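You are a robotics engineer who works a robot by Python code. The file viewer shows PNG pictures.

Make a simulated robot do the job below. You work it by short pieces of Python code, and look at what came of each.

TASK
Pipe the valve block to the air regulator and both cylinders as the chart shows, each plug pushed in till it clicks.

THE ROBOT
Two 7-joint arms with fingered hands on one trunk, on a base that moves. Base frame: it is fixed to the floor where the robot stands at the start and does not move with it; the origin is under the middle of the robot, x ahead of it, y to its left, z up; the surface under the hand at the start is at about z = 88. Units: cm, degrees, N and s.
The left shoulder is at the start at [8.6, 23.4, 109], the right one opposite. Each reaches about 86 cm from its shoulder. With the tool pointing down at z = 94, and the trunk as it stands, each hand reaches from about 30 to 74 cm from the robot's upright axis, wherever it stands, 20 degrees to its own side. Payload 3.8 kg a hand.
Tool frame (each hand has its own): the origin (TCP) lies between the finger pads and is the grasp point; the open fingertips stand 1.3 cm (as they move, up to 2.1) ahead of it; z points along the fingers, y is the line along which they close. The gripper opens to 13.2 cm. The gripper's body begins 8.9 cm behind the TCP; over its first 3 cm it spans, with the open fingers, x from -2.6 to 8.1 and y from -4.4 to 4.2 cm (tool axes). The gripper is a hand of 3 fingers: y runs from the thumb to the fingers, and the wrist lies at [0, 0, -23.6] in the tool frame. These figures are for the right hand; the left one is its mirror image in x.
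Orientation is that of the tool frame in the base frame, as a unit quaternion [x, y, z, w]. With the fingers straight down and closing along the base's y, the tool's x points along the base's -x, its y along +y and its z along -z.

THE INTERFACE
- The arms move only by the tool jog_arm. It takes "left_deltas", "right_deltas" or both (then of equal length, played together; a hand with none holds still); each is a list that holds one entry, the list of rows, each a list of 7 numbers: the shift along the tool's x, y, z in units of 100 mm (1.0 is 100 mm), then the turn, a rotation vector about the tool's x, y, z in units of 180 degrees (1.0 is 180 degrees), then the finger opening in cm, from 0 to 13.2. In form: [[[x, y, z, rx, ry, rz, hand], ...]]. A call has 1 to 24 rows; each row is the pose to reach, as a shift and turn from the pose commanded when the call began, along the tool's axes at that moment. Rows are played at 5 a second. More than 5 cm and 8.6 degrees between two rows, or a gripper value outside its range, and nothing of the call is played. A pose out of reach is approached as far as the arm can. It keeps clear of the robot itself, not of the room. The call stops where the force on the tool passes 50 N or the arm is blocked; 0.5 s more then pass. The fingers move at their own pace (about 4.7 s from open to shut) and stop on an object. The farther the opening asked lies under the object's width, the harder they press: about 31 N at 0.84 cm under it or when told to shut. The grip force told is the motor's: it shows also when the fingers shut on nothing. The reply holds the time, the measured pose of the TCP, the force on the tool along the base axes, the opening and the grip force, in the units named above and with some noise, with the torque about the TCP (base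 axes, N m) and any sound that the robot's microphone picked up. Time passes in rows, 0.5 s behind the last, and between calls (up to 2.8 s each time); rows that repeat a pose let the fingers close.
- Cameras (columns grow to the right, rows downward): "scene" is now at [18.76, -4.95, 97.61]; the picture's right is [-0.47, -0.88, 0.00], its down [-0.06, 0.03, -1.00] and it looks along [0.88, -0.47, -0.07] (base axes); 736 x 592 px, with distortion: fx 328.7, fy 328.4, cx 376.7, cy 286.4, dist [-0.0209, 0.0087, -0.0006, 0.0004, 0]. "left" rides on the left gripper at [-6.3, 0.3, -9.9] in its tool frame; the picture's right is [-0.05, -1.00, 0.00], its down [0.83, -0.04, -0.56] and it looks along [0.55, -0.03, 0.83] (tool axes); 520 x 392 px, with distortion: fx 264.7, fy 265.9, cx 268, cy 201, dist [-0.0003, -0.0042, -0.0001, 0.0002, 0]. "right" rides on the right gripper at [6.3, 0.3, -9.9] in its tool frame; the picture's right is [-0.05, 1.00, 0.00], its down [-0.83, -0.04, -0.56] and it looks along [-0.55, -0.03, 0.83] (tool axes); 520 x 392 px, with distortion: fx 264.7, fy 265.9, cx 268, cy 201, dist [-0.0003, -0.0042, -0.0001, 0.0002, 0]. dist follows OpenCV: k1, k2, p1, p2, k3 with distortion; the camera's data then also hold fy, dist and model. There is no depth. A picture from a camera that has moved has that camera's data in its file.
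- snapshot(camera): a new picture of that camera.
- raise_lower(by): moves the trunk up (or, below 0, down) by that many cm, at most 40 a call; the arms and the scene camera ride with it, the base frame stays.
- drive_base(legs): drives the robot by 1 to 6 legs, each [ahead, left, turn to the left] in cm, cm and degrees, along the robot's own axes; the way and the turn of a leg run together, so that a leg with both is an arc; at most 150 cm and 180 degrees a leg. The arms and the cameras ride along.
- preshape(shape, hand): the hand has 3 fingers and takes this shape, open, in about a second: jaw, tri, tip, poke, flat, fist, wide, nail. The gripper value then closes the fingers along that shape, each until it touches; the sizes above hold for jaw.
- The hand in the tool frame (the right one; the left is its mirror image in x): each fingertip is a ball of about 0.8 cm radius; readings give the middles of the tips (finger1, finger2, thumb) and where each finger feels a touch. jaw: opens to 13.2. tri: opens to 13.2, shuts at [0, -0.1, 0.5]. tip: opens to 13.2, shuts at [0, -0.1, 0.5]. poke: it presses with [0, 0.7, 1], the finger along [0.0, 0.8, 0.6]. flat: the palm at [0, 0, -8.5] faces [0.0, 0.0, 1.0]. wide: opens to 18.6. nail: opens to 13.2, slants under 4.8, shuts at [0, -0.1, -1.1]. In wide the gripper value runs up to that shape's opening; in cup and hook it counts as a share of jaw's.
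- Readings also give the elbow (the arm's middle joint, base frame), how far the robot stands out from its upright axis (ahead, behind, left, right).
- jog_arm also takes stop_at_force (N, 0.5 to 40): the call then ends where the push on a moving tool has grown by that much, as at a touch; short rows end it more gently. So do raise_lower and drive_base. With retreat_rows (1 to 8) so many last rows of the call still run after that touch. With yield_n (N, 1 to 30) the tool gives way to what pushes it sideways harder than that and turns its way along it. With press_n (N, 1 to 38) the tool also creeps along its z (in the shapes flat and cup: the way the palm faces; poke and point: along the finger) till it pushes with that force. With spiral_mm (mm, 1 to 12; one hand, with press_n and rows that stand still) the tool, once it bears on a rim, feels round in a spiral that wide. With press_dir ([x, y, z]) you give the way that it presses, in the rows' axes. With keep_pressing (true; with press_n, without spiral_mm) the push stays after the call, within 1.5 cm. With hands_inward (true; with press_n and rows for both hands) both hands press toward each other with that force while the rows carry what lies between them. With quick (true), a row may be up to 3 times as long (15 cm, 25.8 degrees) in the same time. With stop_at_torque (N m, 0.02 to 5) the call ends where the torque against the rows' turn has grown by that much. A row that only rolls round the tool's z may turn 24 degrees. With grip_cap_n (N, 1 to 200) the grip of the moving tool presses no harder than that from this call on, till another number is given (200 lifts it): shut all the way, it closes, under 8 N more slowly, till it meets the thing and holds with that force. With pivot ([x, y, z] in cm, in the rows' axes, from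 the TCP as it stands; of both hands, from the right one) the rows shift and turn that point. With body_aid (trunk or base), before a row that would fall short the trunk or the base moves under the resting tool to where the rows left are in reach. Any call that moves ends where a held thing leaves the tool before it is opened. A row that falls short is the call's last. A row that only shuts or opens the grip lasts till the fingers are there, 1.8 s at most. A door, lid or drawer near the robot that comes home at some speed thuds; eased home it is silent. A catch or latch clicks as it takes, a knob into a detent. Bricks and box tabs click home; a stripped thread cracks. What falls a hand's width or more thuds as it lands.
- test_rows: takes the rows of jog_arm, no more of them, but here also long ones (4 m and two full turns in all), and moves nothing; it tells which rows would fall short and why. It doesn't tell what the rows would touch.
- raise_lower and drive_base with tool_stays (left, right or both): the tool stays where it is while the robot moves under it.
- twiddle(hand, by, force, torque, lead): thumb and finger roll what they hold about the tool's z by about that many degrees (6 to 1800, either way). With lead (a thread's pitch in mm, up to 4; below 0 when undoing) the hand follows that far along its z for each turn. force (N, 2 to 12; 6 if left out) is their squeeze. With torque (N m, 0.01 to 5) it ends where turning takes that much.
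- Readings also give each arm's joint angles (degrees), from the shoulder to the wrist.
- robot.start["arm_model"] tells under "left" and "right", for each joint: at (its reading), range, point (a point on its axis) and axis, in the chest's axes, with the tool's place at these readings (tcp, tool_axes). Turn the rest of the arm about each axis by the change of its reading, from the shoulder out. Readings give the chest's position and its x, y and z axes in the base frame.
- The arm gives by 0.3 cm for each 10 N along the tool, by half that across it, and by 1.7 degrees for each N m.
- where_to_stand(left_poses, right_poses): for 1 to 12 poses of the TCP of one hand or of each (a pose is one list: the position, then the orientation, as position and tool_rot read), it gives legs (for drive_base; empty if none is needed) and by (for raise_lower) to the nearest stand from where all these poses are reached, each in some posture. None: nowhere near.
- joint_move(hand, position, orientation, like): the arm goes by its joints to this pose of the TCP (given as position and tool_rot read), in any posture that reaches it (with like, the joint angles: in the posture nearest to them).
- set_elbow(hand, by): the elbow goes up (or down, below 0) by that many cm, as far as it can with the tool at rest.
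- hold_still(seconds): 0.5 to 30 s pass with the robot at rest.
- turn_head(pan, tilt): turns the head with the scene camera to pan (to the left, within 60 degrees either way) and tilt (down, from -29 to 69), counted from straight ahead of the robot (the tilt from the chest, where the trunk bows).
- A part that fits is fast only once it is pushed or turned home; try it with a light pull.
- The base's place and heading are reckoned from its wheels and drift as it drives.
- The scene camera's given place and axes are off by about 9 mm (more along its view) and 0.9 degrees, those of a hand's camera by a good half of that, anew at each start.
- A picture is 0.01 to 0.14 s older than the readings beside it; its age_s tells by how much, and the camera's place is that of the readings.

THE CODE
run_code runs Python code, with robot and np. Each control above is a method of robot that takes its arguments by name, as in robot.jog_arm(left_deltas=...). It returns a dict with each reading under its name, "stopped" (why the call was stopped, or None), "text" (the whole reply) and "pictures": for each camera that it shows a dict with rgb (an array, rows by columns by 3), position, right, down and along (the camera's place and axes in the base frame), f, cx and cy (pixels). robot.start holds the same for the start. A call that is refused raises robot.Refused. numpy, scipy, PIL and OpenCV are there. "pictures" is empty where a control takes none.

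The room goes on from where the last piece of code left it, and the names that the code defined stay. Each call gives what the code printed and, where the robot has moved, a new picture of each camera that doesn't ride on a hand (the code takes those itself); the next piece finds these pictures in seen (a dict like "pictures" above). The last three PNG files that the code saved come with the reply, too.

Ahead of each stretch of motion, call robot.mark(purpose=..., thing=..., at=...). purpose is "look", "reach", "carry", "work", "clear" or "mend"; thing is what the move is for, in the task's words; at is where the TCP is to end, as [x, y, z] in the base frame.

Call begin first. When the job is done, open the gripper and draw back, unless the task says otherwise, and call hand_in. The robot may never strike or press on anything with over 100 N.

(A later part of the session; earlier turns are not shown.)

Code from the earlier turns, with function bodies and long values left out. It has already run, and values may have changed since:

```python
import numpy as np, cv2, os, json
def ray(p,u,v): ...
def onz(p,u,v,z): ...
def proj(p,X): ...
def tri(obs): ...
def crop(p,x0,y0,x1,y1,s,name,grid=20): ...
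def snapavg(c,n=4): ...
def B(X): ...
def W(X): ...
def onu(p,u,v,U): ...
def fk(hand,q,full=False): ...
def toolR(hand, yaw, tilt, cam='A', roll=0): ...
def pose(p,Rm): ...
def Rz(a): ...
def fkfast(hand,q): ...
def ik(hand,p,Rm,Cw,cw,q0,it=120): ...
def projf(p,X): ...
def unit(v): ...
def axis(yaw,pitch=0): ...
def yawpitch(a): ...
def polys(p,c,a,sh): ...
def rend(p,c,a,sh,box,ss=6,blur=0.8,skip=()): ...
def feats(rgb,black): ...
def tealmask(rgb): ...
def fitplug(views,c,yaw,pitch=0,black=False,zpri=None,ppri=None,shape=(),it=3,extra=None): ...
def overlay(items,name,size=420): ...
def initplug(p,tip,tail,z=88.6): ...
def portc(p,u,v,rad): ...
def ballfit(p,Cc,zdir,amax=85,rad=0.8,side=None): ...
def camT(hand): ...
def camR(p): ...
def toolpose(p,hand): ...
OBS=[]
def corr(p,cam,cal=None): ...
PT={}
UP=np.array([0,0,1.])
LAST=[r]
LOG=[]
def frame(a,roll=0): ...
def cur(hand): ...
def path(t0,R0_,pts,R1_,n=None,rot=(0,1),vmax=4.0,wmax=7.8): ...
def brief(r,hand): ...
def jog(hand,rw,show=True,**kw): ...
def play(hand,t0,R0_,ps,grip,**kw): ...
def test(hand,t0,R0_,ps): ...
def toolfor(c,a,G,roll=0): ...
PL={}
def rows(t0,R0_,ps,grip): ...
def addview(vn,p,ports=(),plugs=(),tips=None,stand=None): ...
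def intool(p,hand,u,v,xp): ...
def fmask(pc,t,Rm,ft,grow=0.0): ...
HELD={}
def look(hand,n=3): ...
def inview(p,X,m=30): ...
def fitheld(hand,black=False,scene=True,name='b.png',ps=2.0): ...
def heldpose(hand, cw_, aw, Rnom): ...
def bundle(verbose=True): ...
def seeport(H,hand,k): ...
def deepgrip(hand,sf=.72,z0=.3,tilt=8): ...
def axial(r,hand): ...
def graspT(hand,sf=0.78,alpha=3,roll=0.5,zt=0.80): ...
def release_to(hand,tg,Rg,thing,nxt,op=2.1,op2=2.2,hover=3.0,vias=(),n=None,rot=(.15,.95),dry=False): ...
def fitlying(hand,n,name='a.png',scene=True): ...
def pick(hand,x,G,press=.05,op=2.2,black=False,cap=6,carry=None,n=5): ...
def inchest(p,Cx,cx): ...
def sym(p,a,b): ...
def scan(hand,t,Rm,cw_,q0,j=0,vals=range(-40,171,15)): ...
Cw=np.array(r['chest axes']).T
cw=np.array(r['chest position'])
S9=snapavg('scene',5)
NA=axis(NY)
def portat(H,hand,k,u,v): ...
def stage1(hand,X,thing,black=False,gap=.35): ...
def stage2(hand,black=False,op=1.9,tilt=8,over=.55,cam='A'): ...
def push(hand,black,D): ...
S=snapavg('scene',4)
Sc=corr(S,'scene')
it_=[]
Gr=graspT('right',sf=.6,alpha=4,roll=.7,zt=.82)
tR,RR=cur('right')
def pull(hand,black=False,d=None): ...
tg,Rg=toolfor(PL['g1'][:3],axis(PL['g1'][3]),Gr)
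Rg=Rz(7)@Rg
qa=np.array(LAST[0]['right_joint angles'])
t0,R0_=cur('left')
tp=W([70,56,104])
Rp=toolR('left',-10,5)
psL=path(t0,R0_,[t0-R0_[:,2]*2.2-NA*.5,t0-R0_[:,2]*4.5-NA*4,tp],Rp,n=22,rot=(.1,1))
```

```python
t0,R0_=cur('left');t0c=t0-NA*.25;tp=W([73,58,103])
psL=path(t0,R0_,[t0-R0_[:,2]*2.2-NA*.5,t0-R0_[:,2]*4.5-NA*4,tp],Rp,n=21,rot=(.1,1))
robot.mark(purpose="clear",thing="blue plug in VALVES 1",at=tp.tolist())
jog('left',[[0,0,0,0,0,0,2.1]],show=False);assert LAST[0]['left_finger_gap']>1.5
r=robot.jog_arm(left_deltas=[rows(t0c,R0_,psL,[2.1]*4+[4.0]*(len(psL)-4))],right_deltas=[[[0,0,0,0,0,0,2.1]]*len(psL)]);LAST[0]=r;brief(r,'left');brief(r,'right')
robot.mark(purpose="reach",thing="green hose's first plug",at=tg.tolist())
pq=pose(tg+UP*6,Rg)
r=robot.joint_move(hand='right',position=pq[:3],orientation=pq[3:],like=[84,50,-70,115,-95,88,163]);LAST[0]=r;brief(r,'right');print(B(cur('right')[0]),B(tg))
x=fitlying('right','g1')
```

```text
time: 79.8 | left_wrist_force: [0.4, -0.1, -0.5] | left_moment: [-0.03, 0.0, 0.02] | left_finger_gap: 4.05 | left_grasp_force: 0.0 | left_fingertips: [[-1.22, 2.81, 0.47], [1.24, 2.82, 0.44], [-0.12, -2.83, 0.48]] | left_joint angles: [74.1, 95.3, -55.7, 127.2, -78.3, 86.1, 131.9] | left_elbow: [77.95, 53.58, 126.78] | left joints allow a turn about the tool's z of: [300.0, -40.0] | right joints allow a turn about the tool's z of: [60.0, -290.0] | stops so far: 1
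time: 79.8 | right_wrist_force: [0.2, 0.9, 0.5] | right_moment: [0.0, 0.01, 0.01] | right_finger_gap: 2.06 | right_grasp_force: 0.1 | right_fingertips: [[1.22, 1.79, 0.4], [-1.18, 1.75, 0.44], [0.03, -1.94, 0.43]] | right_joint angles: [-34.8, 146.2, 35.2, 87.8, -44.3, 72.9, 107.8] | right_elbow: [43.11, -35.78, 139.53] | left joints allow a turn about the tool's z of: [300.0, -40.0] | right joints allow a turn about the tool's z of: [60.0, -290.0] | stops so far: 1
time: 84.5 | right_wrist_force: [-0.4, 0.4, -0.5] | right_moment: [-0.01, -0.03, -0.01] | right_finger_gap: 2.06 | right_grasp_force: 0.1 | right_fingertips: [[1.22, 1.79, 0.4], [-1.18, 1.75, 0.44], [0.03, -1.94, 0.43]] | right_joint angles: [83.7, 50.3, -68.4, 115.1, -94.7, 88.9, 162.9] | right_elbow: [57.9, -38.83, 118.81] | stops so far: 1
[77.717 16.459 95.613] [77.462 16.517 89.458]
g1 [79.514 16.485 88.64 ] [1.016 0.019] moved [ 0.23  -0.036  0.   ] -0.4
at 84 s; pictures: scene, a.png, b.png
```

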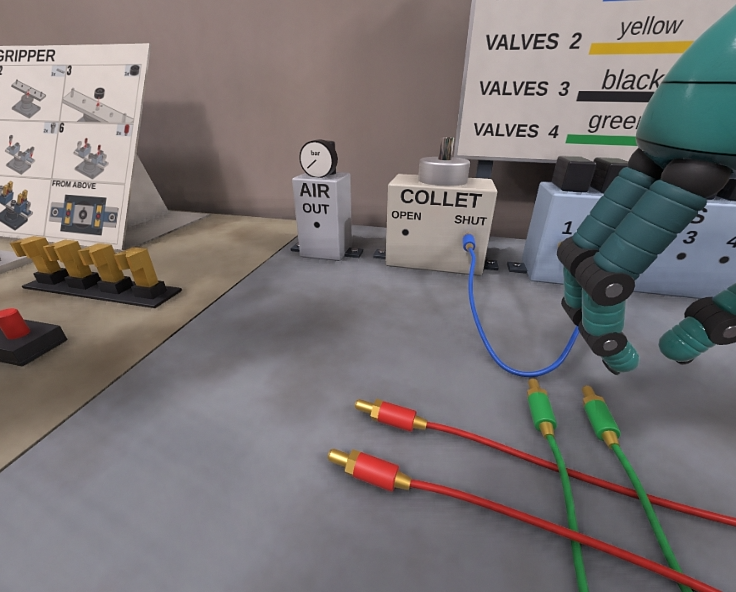

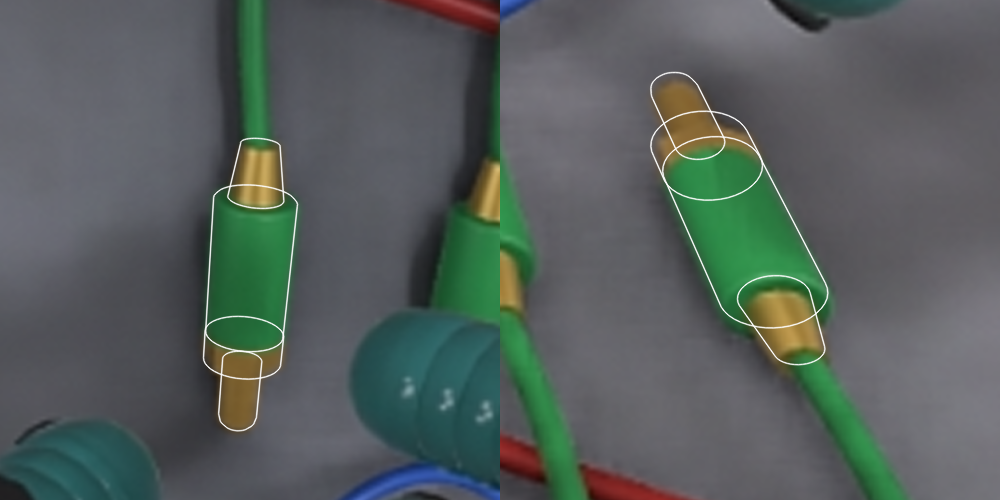

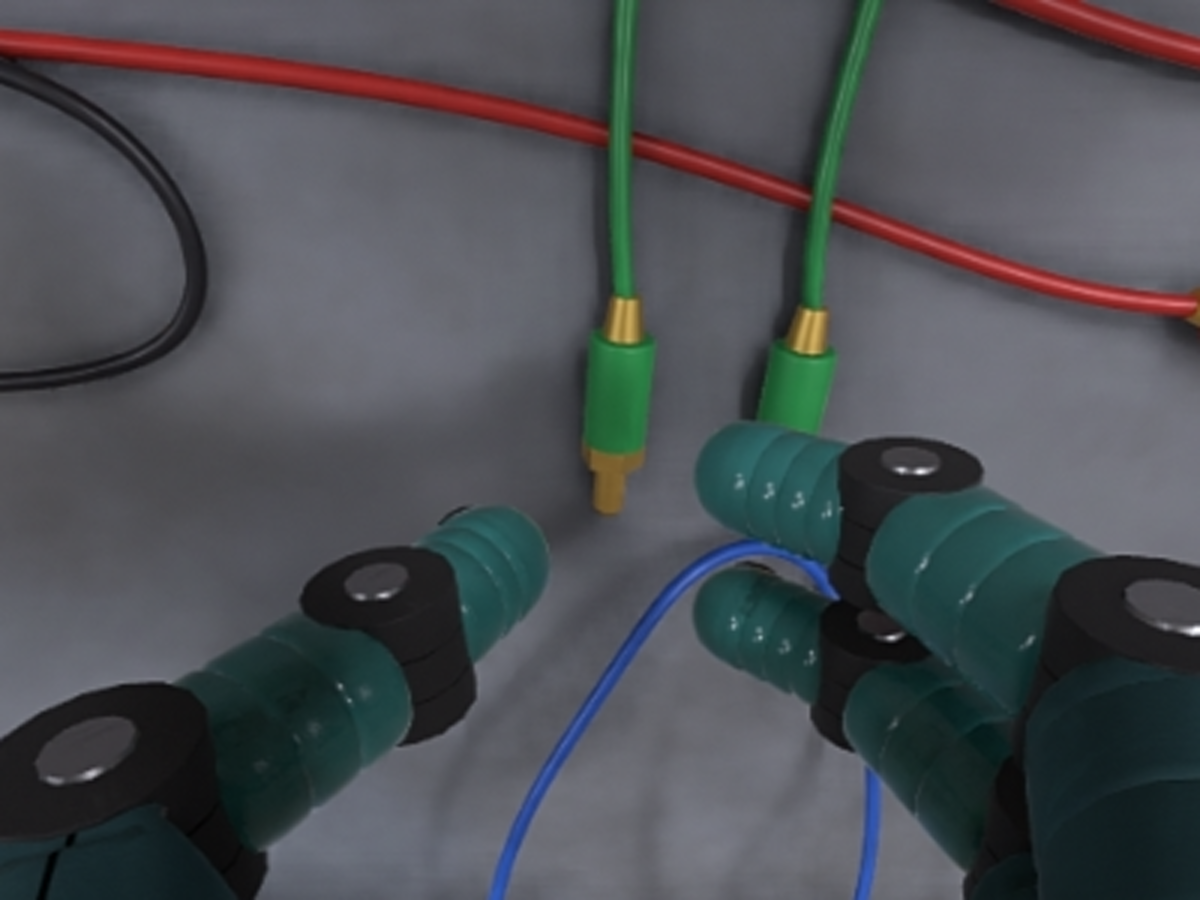

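```python
t,Rm=cur('right');rr=LAST[0]
print(B(t),B(rr['right_position']),B(np.array(rr['chest axes']).T@fk('right',rr['right_joint angles'])[0]+rr['chest position']),B(tg+UP*6))
D1=np.array([B(rr[h+'_position'])-B(t) for h,t,Rm,rr in LOG]);D2=np.array([B(np.array(rr['chest axes']).T@fk(h,rr[h+'_joint angles'])[0]+rr['chest position'])-B(t) for h,t,Rm,rr in LOG])
print(D1.mean(0),D1.std(0),D2.mean(0),D2.std(0),(D1-D2).std(0))
S=snapavg('scene',3);Sc=corr(S,'scene');t,Rm=cur('right');ft=LAST[0]['right_fingertips']
X=t+Rm@np.array(ft[2]);print('thumb pred',projf(Sc,X),'finger',projf(Sc,t+Rm@np.array(ft[0])));crop(S,590,310,736,390,8,'a.png',10)
print(S['position'],S9['position'],[ (np.array(portc(S,*o[2],7)[:2])-o[2]).round(2) for o in OBS if o[0]=='S9' and o[1] in('AIR','CO','3','4')])
tg,Rg=toolfor(x[:3],axis(x[3]),Gr);Rg=Rz(5)@Rg;ti,Ri=toolfor(PT['4'],NA,Gr,0)
print(test('right',t,Rm,path(t,Rm,[tg],Rg,n=6)+path(tg,Rg,[tg+UP*2,ti],Rz(3)@Ri,n=14)))
```

```text
[77.717 16.459 95.613] [77.548 16.558 95.7  ] [77.52  16.654 95.758] [77.462 16.517 95.458]
[ 0.055 -0.017  0.045] [0.076 0.073 0.057] [ 0.052 -0.025  0.054] [0.091 0.093 0.07 ] [0.082 0.085 0.062]
thumb pred [[675.625 342.764]] finger [[620.386 353.234]]
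[ 65.19   2.77 106.7 ] [ 65.2    2.77 106.67] [array([0.  , 0.24]), array([-0.07,  0.24]), array([-0.23,  0.28]), array([-0.3 ,  0.33])]
every row is in reach
right fingertips at the last pose, as now bent (base frame): [[88.2, -37.4, 93.4], [90.4, -38.2, 93.6], [88.0, -41.3, 93.6]]
at 84 s; pictures: scene, a.png
```

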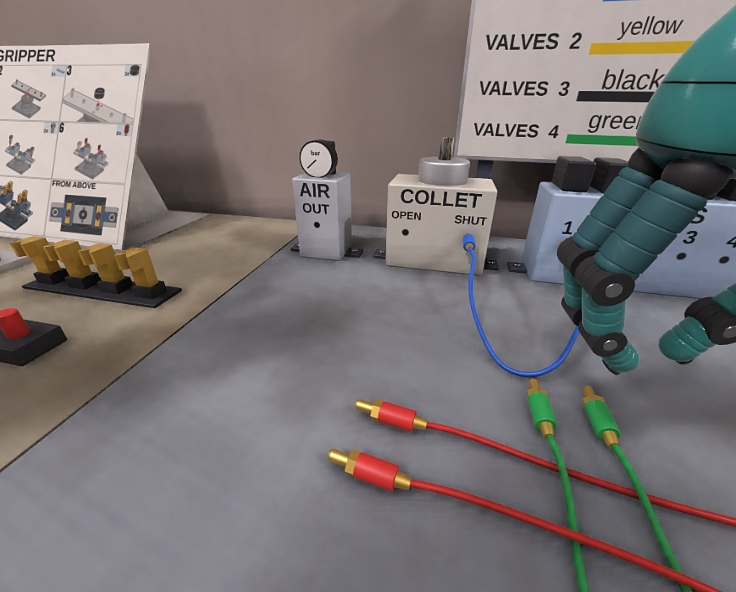

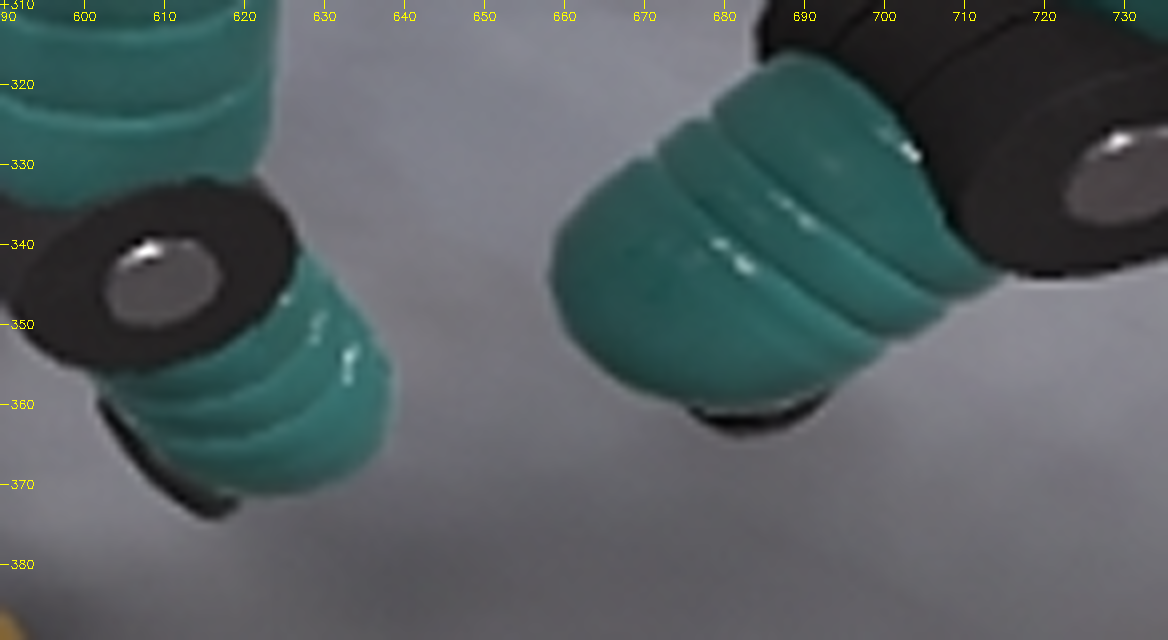

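```python
def fuse(p,hand):
    rr=LAST[0];t,Rm=toolpose(p,hand);off=Rm@np.array([.05 if hand=='left' else -.05,.02,-.045])
    a=np.array(rr[hand+'_position'])-off;b=np.array(rr['chest axes']).T@fk(hand,rr[hand+'_joint angles'])[0]+rr['chest position']-off
    d=(.38*(a-t)+.27*(b-t))
    if np.linalg.norm(d)>.3: print('fuse: big',B(d));return p
    q=dict(p);q['position']=p['position']+d;return q
if '_snapavg' not in globals(): _snapavg=snapavg
def snapavg(c,n=4):
    p=_snapavg(c,n);return p if c=='scene' else fuse(p,c)
def cur(hand): return toolpose(snapavg(hand,1),hand)
x=fitlying('right','g1')
def yawG(G,deg): return G[0],Rz(deg)@G[1]
r=pick('right',x,yawG(Gr,4),op=2.1,carry=("green hose's first plug to VALVES 4",ti),n=7)
```

```text
g1 [79.385 16.561 88.64 ] [1.018 0.026] moved [0.1   0.039 0.   ] -0.4
time: 88.1 | right_wrist_force: [-0.9, -1.1, 4.5] | right_mean force: [-0.16, 0.15, 0.61] | right_moment: [-0.01, 0.01, 0.01] | right_finger_gap: 0.76 | right_grasp_force: 5.6 | right_fingertips: [[1.21, 1.29, 0.47], [-1.24, 1.07, 0.54], [0.03, -1.28, 0.35]] | right_touch: [[0.99, 0.86, 0.79], [-1.21, 0.56, 0.65], [0.0, -0.61, 0.65]] | right_joint angles: [77.9, 48.0, -72.4, 114.1, -103.1, 84.8, 166.5] | right_elbow: [57.52, -38.46, 115.38] | right joints allow a turn about the tool's z of: [10.0, -340.0] | stops so far: 1
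tcp(bench) [77.449 16.522 89.476]
time: 89.3 | right_wrist_force: [0.6, -0.4, -0.3] | right_moment: [0.02, 0.01, -0.01] | right_finger_gap: 0.76 | right_grasp_force: 6.1 | right_fingertips: [[1.21, 1.29, 0.47], [-1.24, 1.07, 0.54], [0.03, -1.28, 0.35]] | right_touch: [[0.89, 0.66, 0.8], [-1.14, 0.49, 0.71], [0.0, -0.59, 0.62]] | right_joint angles: [79.3, 48.7, -71.0, 114.8, -101.1, 86.1, 166.7] | right_elbow: [57.69, -38.7, 116.35] | right joints allow a turn about the tool's z of: [10.0, -340.0] | stops so far: 1
tcp(bench) [77.446 16.546 91.221]
held: shoulder [79.204 16.548 90.351] yaw,pitch [1.187 0.508] in tool [-1.679 -0.163  1.002] [-0.995 -0.068  0.068]
at 89 s; pictures: scene, b.png, a.png
```

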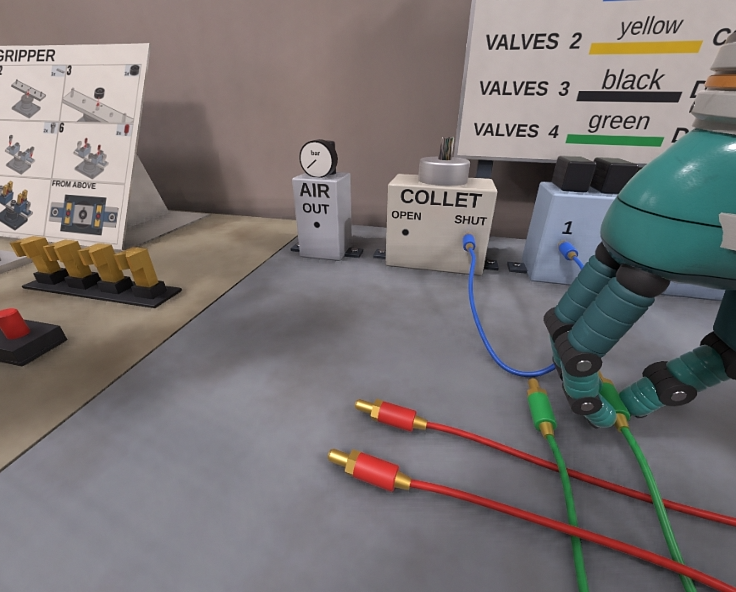

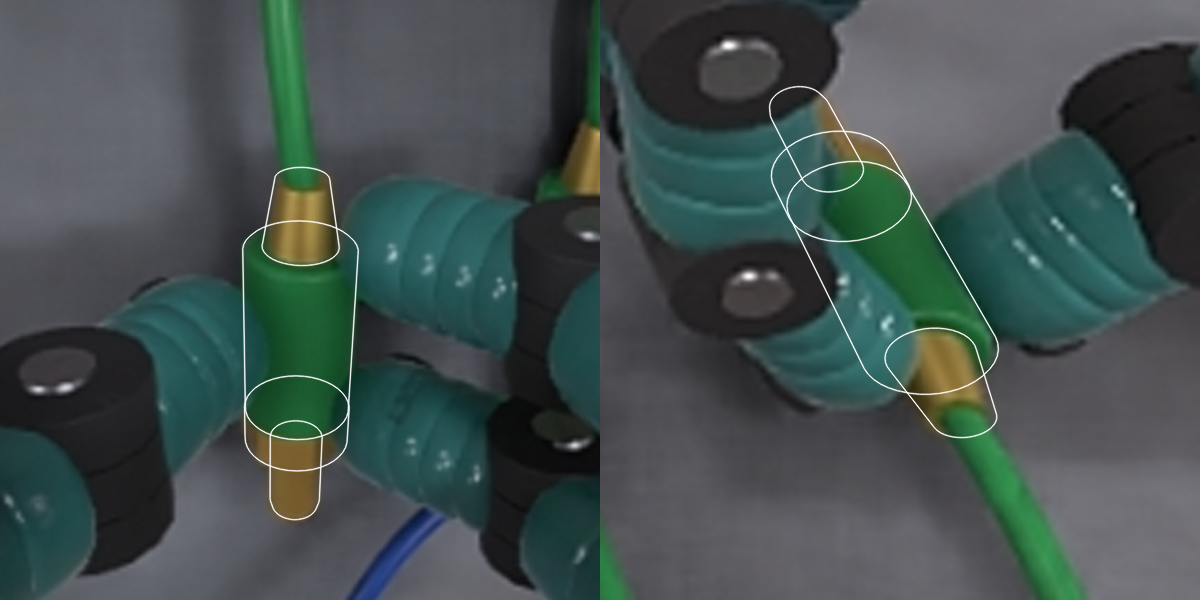

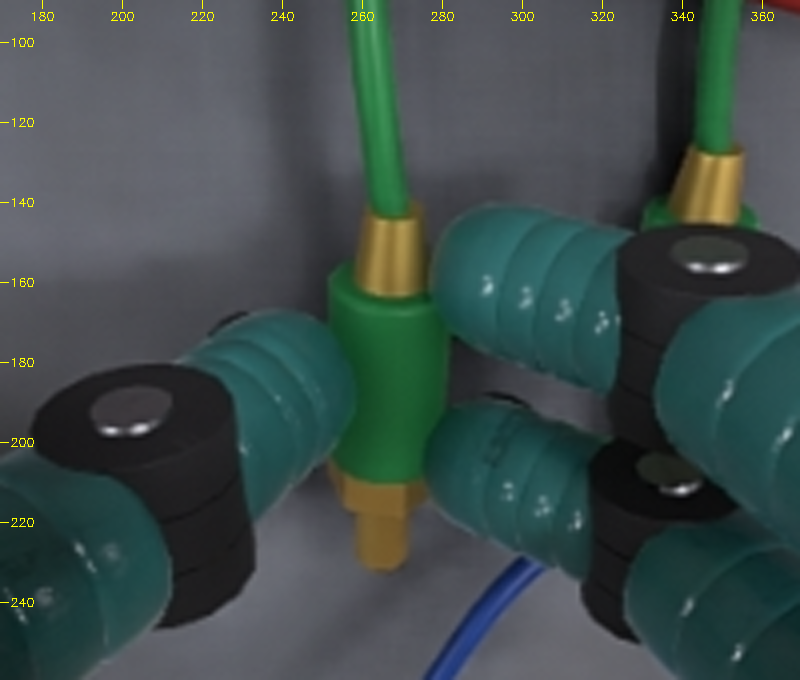

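```python
def carry(hand,k,G,roll=0,vias=None,n=None,black=False,thing=None,rot=(0,.9),dist=2.6,Rnom=None,see=True,vmax=3.0):
    t0,R0_=cur(hand);ti,Ri=toolfor(PT[k],NA,G,roll);t1,R1_=heldpose(hand,PT[k]-NA*dist,NA,Ri if Rnom is None else Rnom)
    ps=path(t0,R0_,[W(v) for v in vias]+[t1],R1_,n=n,rot=rot,vmax=vmax);tx=test(hand,t0,R0_,ps+[(t1+NA*dist,R1_)]);print(len(ps),tx.split('\n')[0])
    if 'fall short' in tx: return None,None
    robot.mark(purpose="carry",thing=thing,at=(t1+NA*dist).tolist())
    r=play(hand,t0,R0_,ps,0.0);print('aim',B(t1))
    x,H,S=fitheld(hand,black=black,scene=False);crop(H,150,80,390,330,4,'a.png');return H,(seeport(H,hand,k) if see else None)
robot.mark(purpose="look",thing="valve block and DOOR cylinder",at=cur('right')[0].tolist())
r=robot.turn_head(pan=-30,tilt=30);LAST[0]=r
H,X=carry('right','DO',Gr,0,[[80.5,9,93.3],[88.5,-10,93.9]],thing="green hose's first plug to DOOR OPEN")
```

```text
15 every row is in reach
time: 95.1 | right_wrist_force: [-0.4, -0.1, -0.3] | right_moment: [0.02, 0.0, 0.01] | right_finger_gap: 0.75 | right_grasp_force: 6.1 | right_fingertips: [[1.21, 1.29, 0.47], [-1.24, 1.07, 0.54], [0.03, -1.28, 0.35]] | right_touch: [[0.91, 0.74, 0.67], [-1.14, 0.49, 0.76], [0.04, -0.62, 0.73]] | right_joint angles: [76.1, 64.1, -65.8, 62.1, -89.8, 83.3, 99.8] | right_elbow: [50.42, -43.33, 118.77] | right joints allow a turn about the tool's z of: [70.0, -270.0] | stops so far: 1
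tcp(bench) [ 94.723 -15.544  93.771]
aim [ 94.756 -15.447  93.887]
held: shoulder [ 96.476 -15.611  92.84 ] yaw,pitch [-0.824 -0.83 ] in tool [-1.675 -0.183  1.048] [-0.994 -0.076  0.083]
port DO px 267.8 247.5 r 6.4 seen at [ 99.076 -15.456  92.969] off [-0.03   0.024 -0.032]
at 99 s; pictures: scene, b.png, a.png
```

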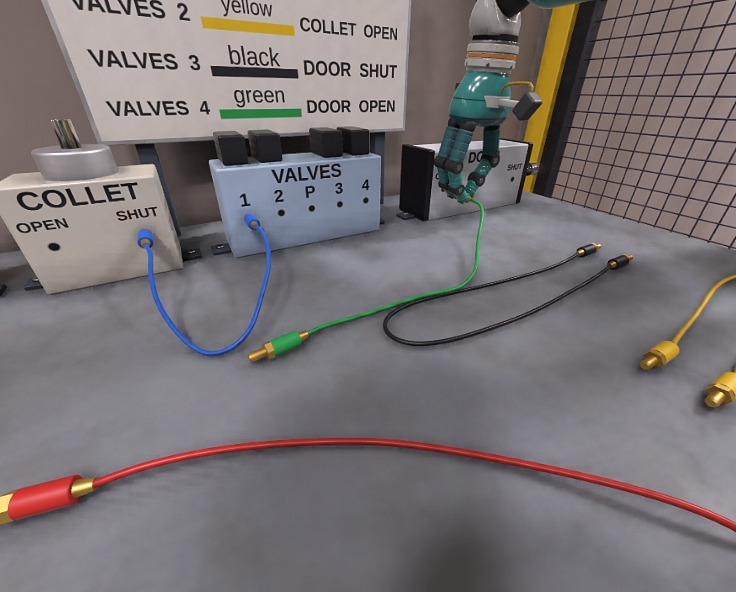

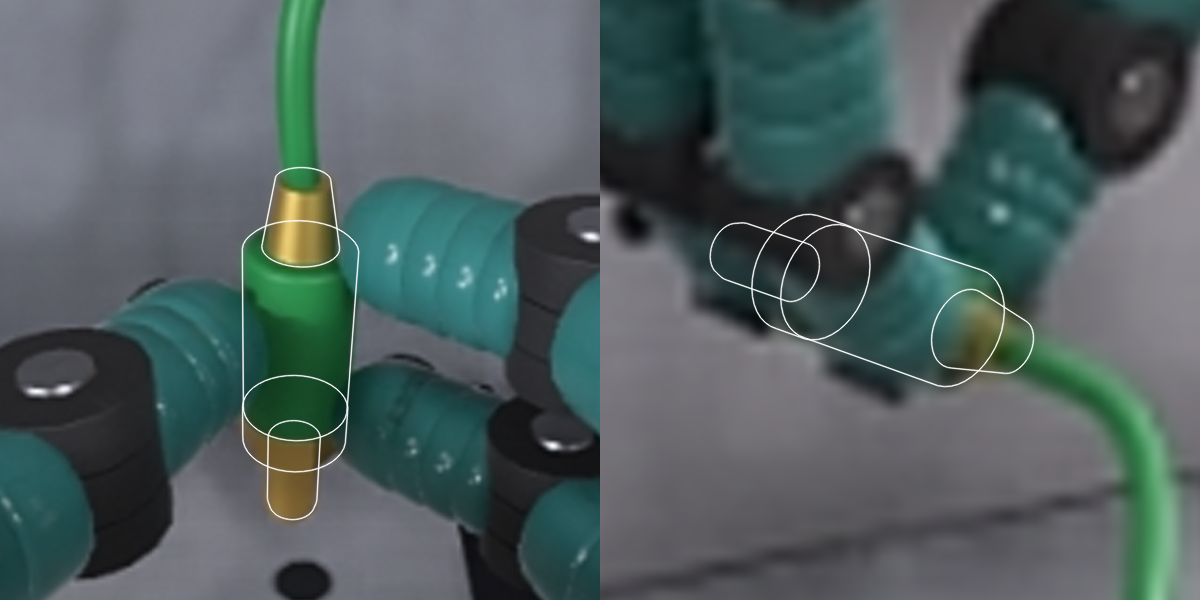

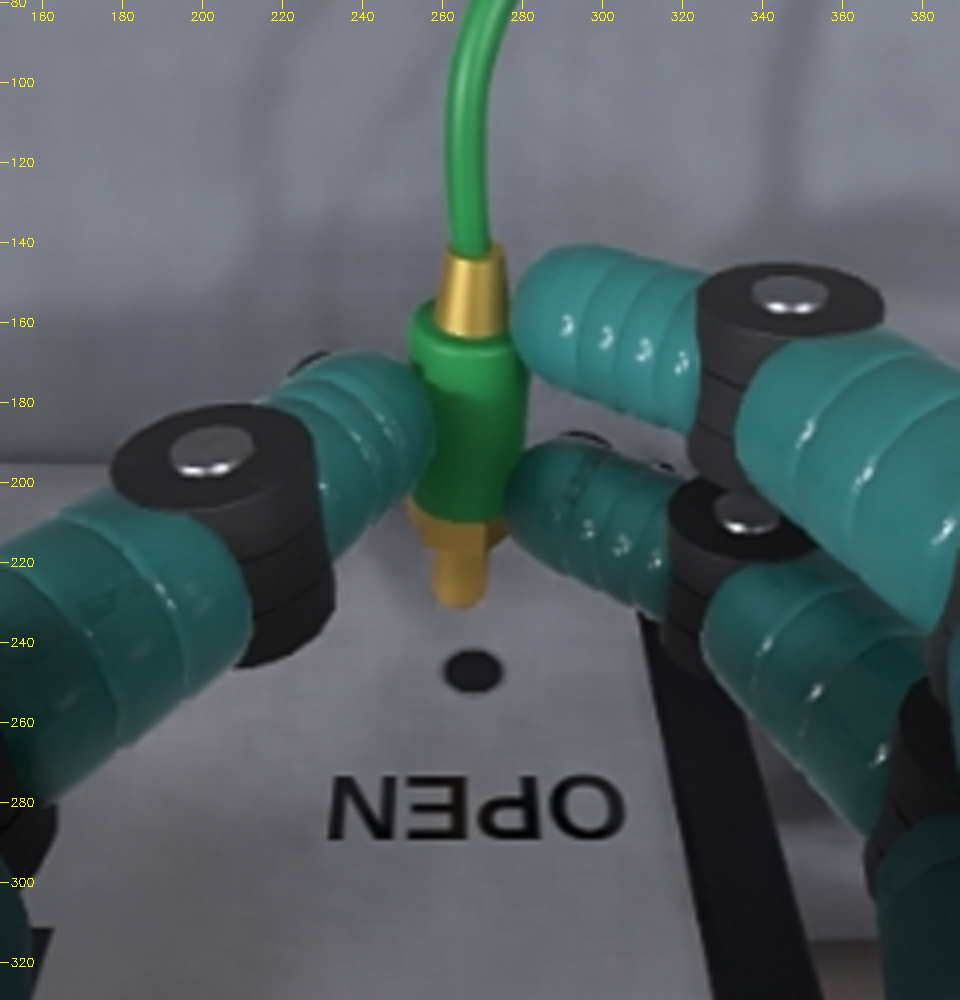

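```python
x,H,S=stage1('right',X,"push the green plug into DOOR OPEN")
```

```text
time: 105.2 | right_wrist_force: [-3.9, 1.1, 0.0] | right_moment: [0.04, 0.03, 0.0] | right_finger_gap: 0.73 | right_grasp_force: 6.0 | right_fingertips: [[1.2, 1.32, 0.58], [-1.24, 1.07, 0.54], [0.03, -1.28, 0.35]] | right_touch: [[1.04, 0.67, 0.71], [-1.24, 0.5, 0.81], [0.02, -0.56, 0.68]] | right_joint angles: [78.1, 59.9, -66.1, 54.1, -90.4, 83.7, 95.6] | right_elbow: [52.43, -42.17, 118.65] | right joints allow a turn about the tool's z of: [70.0, -260.0] | stops so far: 1
tcp(bench) [ 96.743 -15.411  93.855]
force [-4.018 -0.525  0.   ]
held: shoulder [ 98.432 -15.438  92.877] yaw,pitch [ 0.424 -1.859] in tool [-1.607 -0.161  1.101] [-0.992 -0.068  0.106]
gap to face 0.6441997548868195
at 110 s; pictures: scene, b.png, a.png
```

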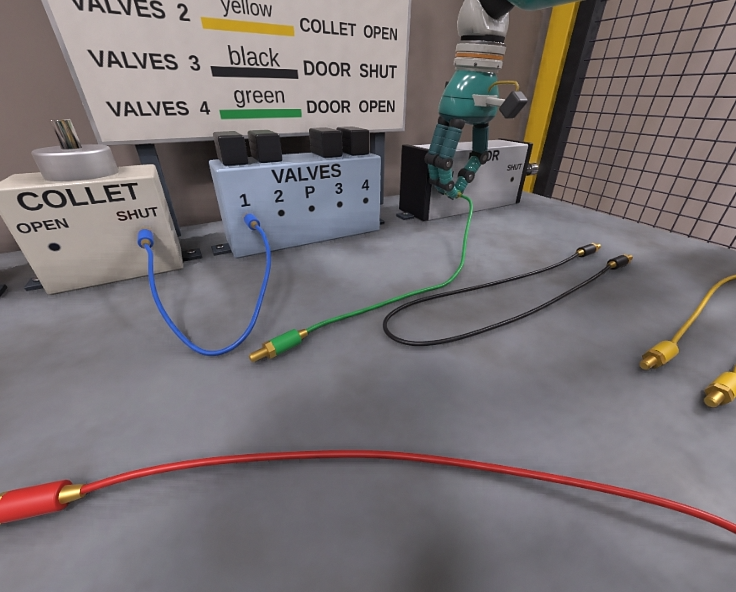

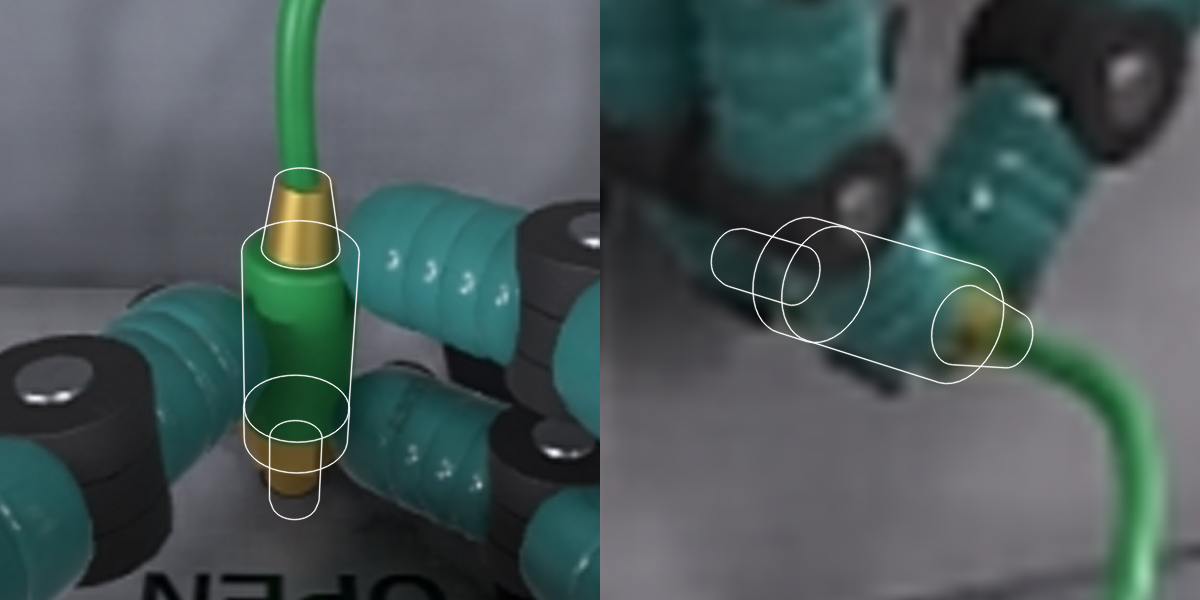

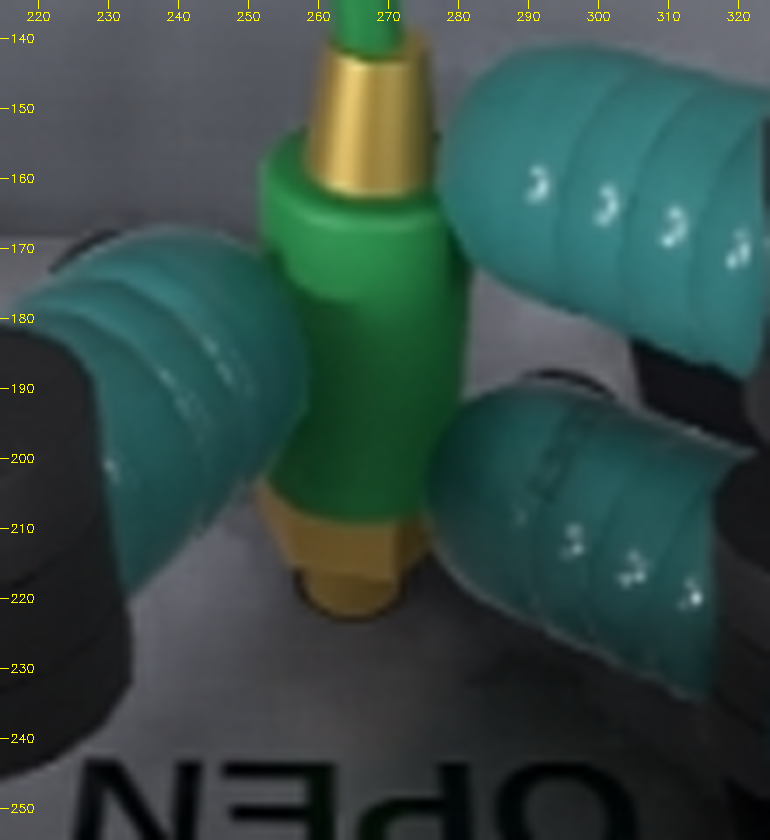

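```python
def stage2(hand,X,black=False,op=1.9,tilt=8,over=.55):
    t0,R0_=cur(hand);c0,a0=HELD[hand];c=t0+R0_@(c0+a0*.6)-NA*.6;F=axial(LAST[0],hand);t0c=t0-W(F*[.043,0,0])
    c=.5*c+.5*(X-NA*.62);dg=deepgrip(hand,tilt=tilt)
    HELD[hand]=dg;t1,R1_=heldpose(hand,c,NA,R0_)
    ps=[(t0,R0_)]*2+path(t0,R0_,[t1],R1_,n=3);ps+=[ps[-1]]
    r=play(hand,t0c,R0_,ps,[0.0,op,op,op,op,0.2],grip_cap_n=25)
    x,H,S=fitheld(hand,black=black,scene=False);crop(H,215,135,325,255,5,'a.png',10)
    if r[hand+'_grasp_force']<15 or not .55<r[hand+'_finger_gap']<1.3 or np.linalg.norm(HELD[hand][0]-dg[0])>.35: print('CHECK GRIP');return
    r=push(hand,black,.62+over)
    if 'snap' in r['text'] and not r['stopped']: r=pull(hand,black)
    return r
def look(hand,n=2):
    H=snapavg(hand,n);S=snapavg('scene',1);t,Rm=toolpose(H,hand);ft=LAST[0][hand+'_fingertips']
    return fmask(corr(H,hand),t,Rm,ft),fmask(corr(S,'scene'),t,Rm,ft,.15),t,Rm,H,S
r=stage2('right',X)
```

```text
time: 116.8 | right_wrist_force: [-1.2, 0.7, 0.8] | right_moment: [0.03, 0.0, 0.02] | right_finger_gap: 0.88 | right_grasp_force: 25.1 | right_fingertips: [[1.24, 1.03, 0.44], [-1.21, 1.22, 0.52], [-0.03, -1.21, 0.36]] | right_touch: [[0.81, 0.74, 0.29], [-1.16, 0.73, 0.47], [-0.03, -0.54, 0.27]] | right_joint angles: [75.1, 63.9, -65.2, 62.7, -91.5, 78.4, 102.8] | right_elbow: [50.72, -43.26, 118.29] | right joints allow a turn about the tool's z of: [70.0, -270.0] | stops so far: 1
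tcp(bench) [ 96.526 -15.296  93.287]
held: shoulder [ 98.608 -15.332  92.953] yaw,pitch [-3.42  -1.669] in tool [-2.007 -0.082  0.637] [-0.981 -0.081  0.175]
time: 122.1 | right_wrist_force: [-12.5, 5.5, -0.1] | right_mean force: [-13.67, 6.8, -0.14] | right_moment: [0.0, 0.03, 0.09] | right_finger_gap: 0.88 | right_grasp_force: 25.2 | right_fingertips: [[1.18, 1.02, 0.52], [-1.21, 1.22, 0.52], [-0.03, -1.12, 0.29]] | right_touch: [[0.81, 0.84, 0.51], [-1.04, 0.78, 0.41], [0.0, -0.65, 0.18]] | right_joint angles: [76.0, 61.8, -65.6, 58.8, -91.8, 78.9, 100.8] | right_elbow: [51.36, -42.9, 118.19] | right joints allow a turn about the tool's z of: [70.0, -270.0] | heard: snap | stops so far: 1
tcp(bench) [ 97.189 -15.401  93.166]
force [-15.243   0.865  -0.14 ]
held: shoulder [ 99.23  -15.375  92.853] yaw,pitch [-2.093 -1.017] in tool [-1.978 -0.029  0.603] [-0.985 -0.063  0.16 ]
pull [ 6.615 -1.245  0.17 ] None None
held: shoulder [ 99.174 -15.353  92.866] yaw,pitch [-2.174 -2.154] in tool [-2.062 -0.039  0.665] [-0.979 -0.063  0.192]
at 129 s; pictures: scene, a.png, b.png, c.png
```

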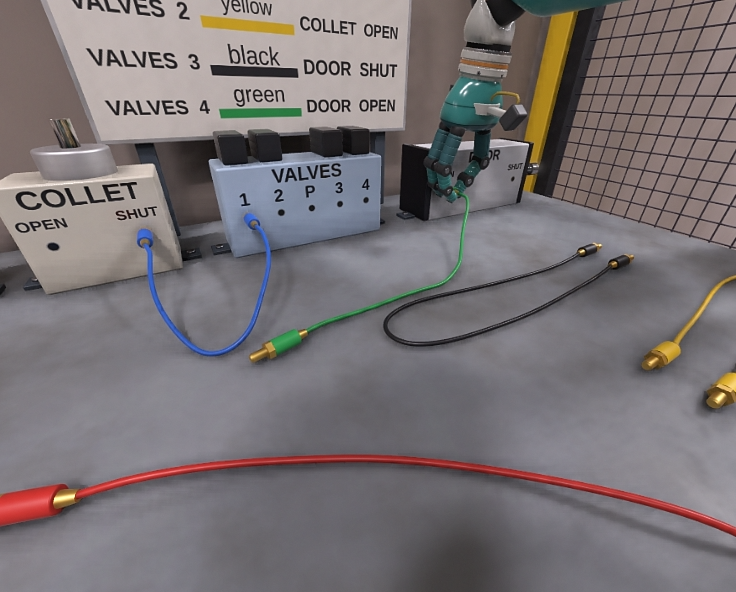

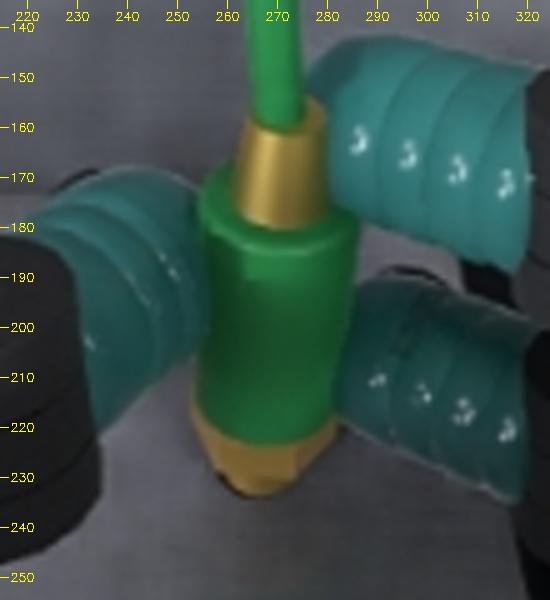

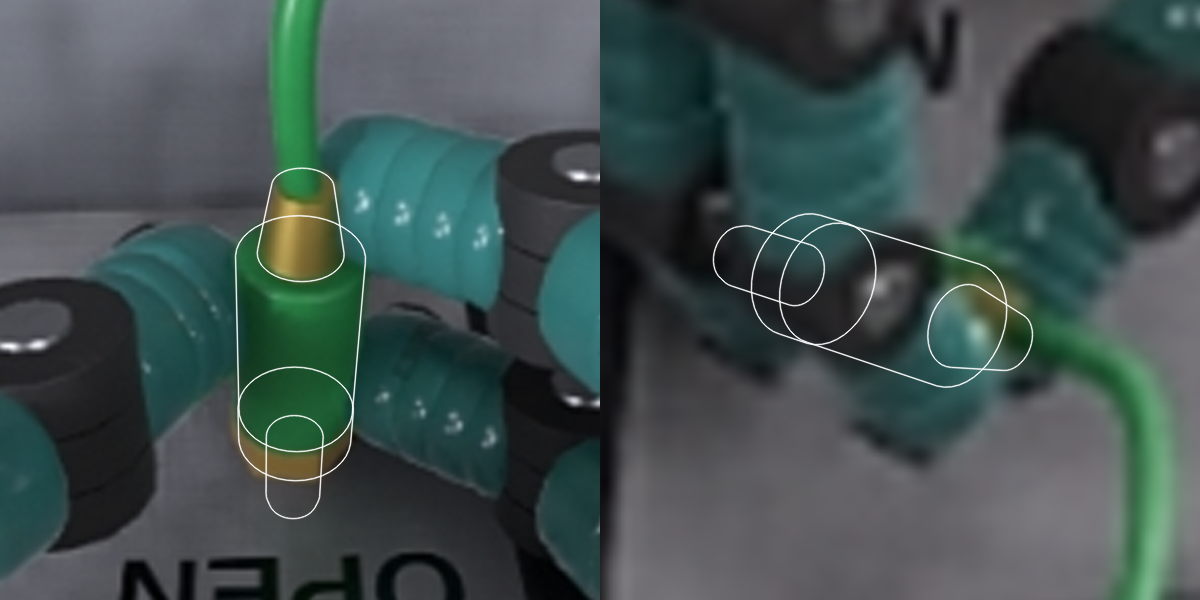

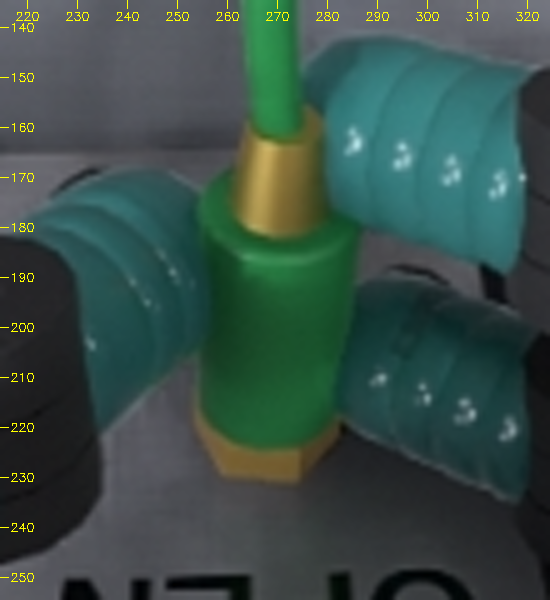

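```python
def deepgrip(hand,sf=.68,z0=.38,tilt=8):
    sg=1 if hand=='left' else -1;a0=unit([sg*np.cos(np.radians(tilt)),-.04,np.sin(np.radians(tilt))])
    return np.array([0,.0,z0])+a0*(1.18+sf),a0
def pull(hand,black=False,d=None):
    F=-axial(LAST[0],hand)[0];d=d or F*.043+.3;t0,R0_=cur(hand)
    r=jog(hand,rows(t0,R0_,[(t0-NA*d*f,R0_) for f in ((.5,1,1,1) if d>.4 else (1,1,1))],0.2),show=False);print('pull',axial(r,hand),r.get('heard'),r['stopped'])
    x,H,S=fitheld(hand,black=black,scene=False);crop(H,215,135,325,255,5,'c.png',10);return r
def sceneplug(n,tip,tail,S=None):
    S=S or snapavg('scene',2);Sc=corr(S,'scene');c,yw=initplug(Sc,tip,tail,88.64);x=fitplug([Sc],c,yw,black=n[0]=='k',zpri=(88.64,.003),ppri=(0,.1),it=4);PL[n]=x;print(n,B(x[:3]),x[3:]);overlay([(Sc,x)],'c.png',300);return x
x=sceneplug('g2',(250,358),(308,333.5))
tg,Rg=toolfor(x[:3],axis(x[3]),yawG(Gr,3))
r=release_to('right',tg,Rg,"green plug in DOOR OPEN","green hose's second plug")
x=fitlying('right','g2')
```

```text
g2 [79.485 17.877 88.64 ] [103.51    0.008]
23 every row is in reach
opened 2.24 137.8
time: 144.4 | right_wrist_force: [1.0, -0.3, 0.5] | right_moment: [0.0, 0.03, -0.02] | right_finger_gap: 2.23 | right_grasp_force: 0.1 | right_fingertips: [[1.2, 1.91, 0.55], [-1.14, 1.9, 0.53], [0.04, -2.0, 0.43]] | right_joint angles: [79.3, 48.5, -67.3, 105.2, -92.4, 87.5, 55.1] | right_elbow: [58.06, -38.62, 116.47] | right joints allow a turn about the tool's z of: [120.0, -220.0] | stops so far: 1
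tcp(bench) [79.789 15.982 92.817]
g2 [79.573 17.768 88.64 ] [104.256   0.07 ] moved [ 0.089 -0.109  0.001] 0.7
at 147 s; pictures: scene, c.png, a.png, b.png
```

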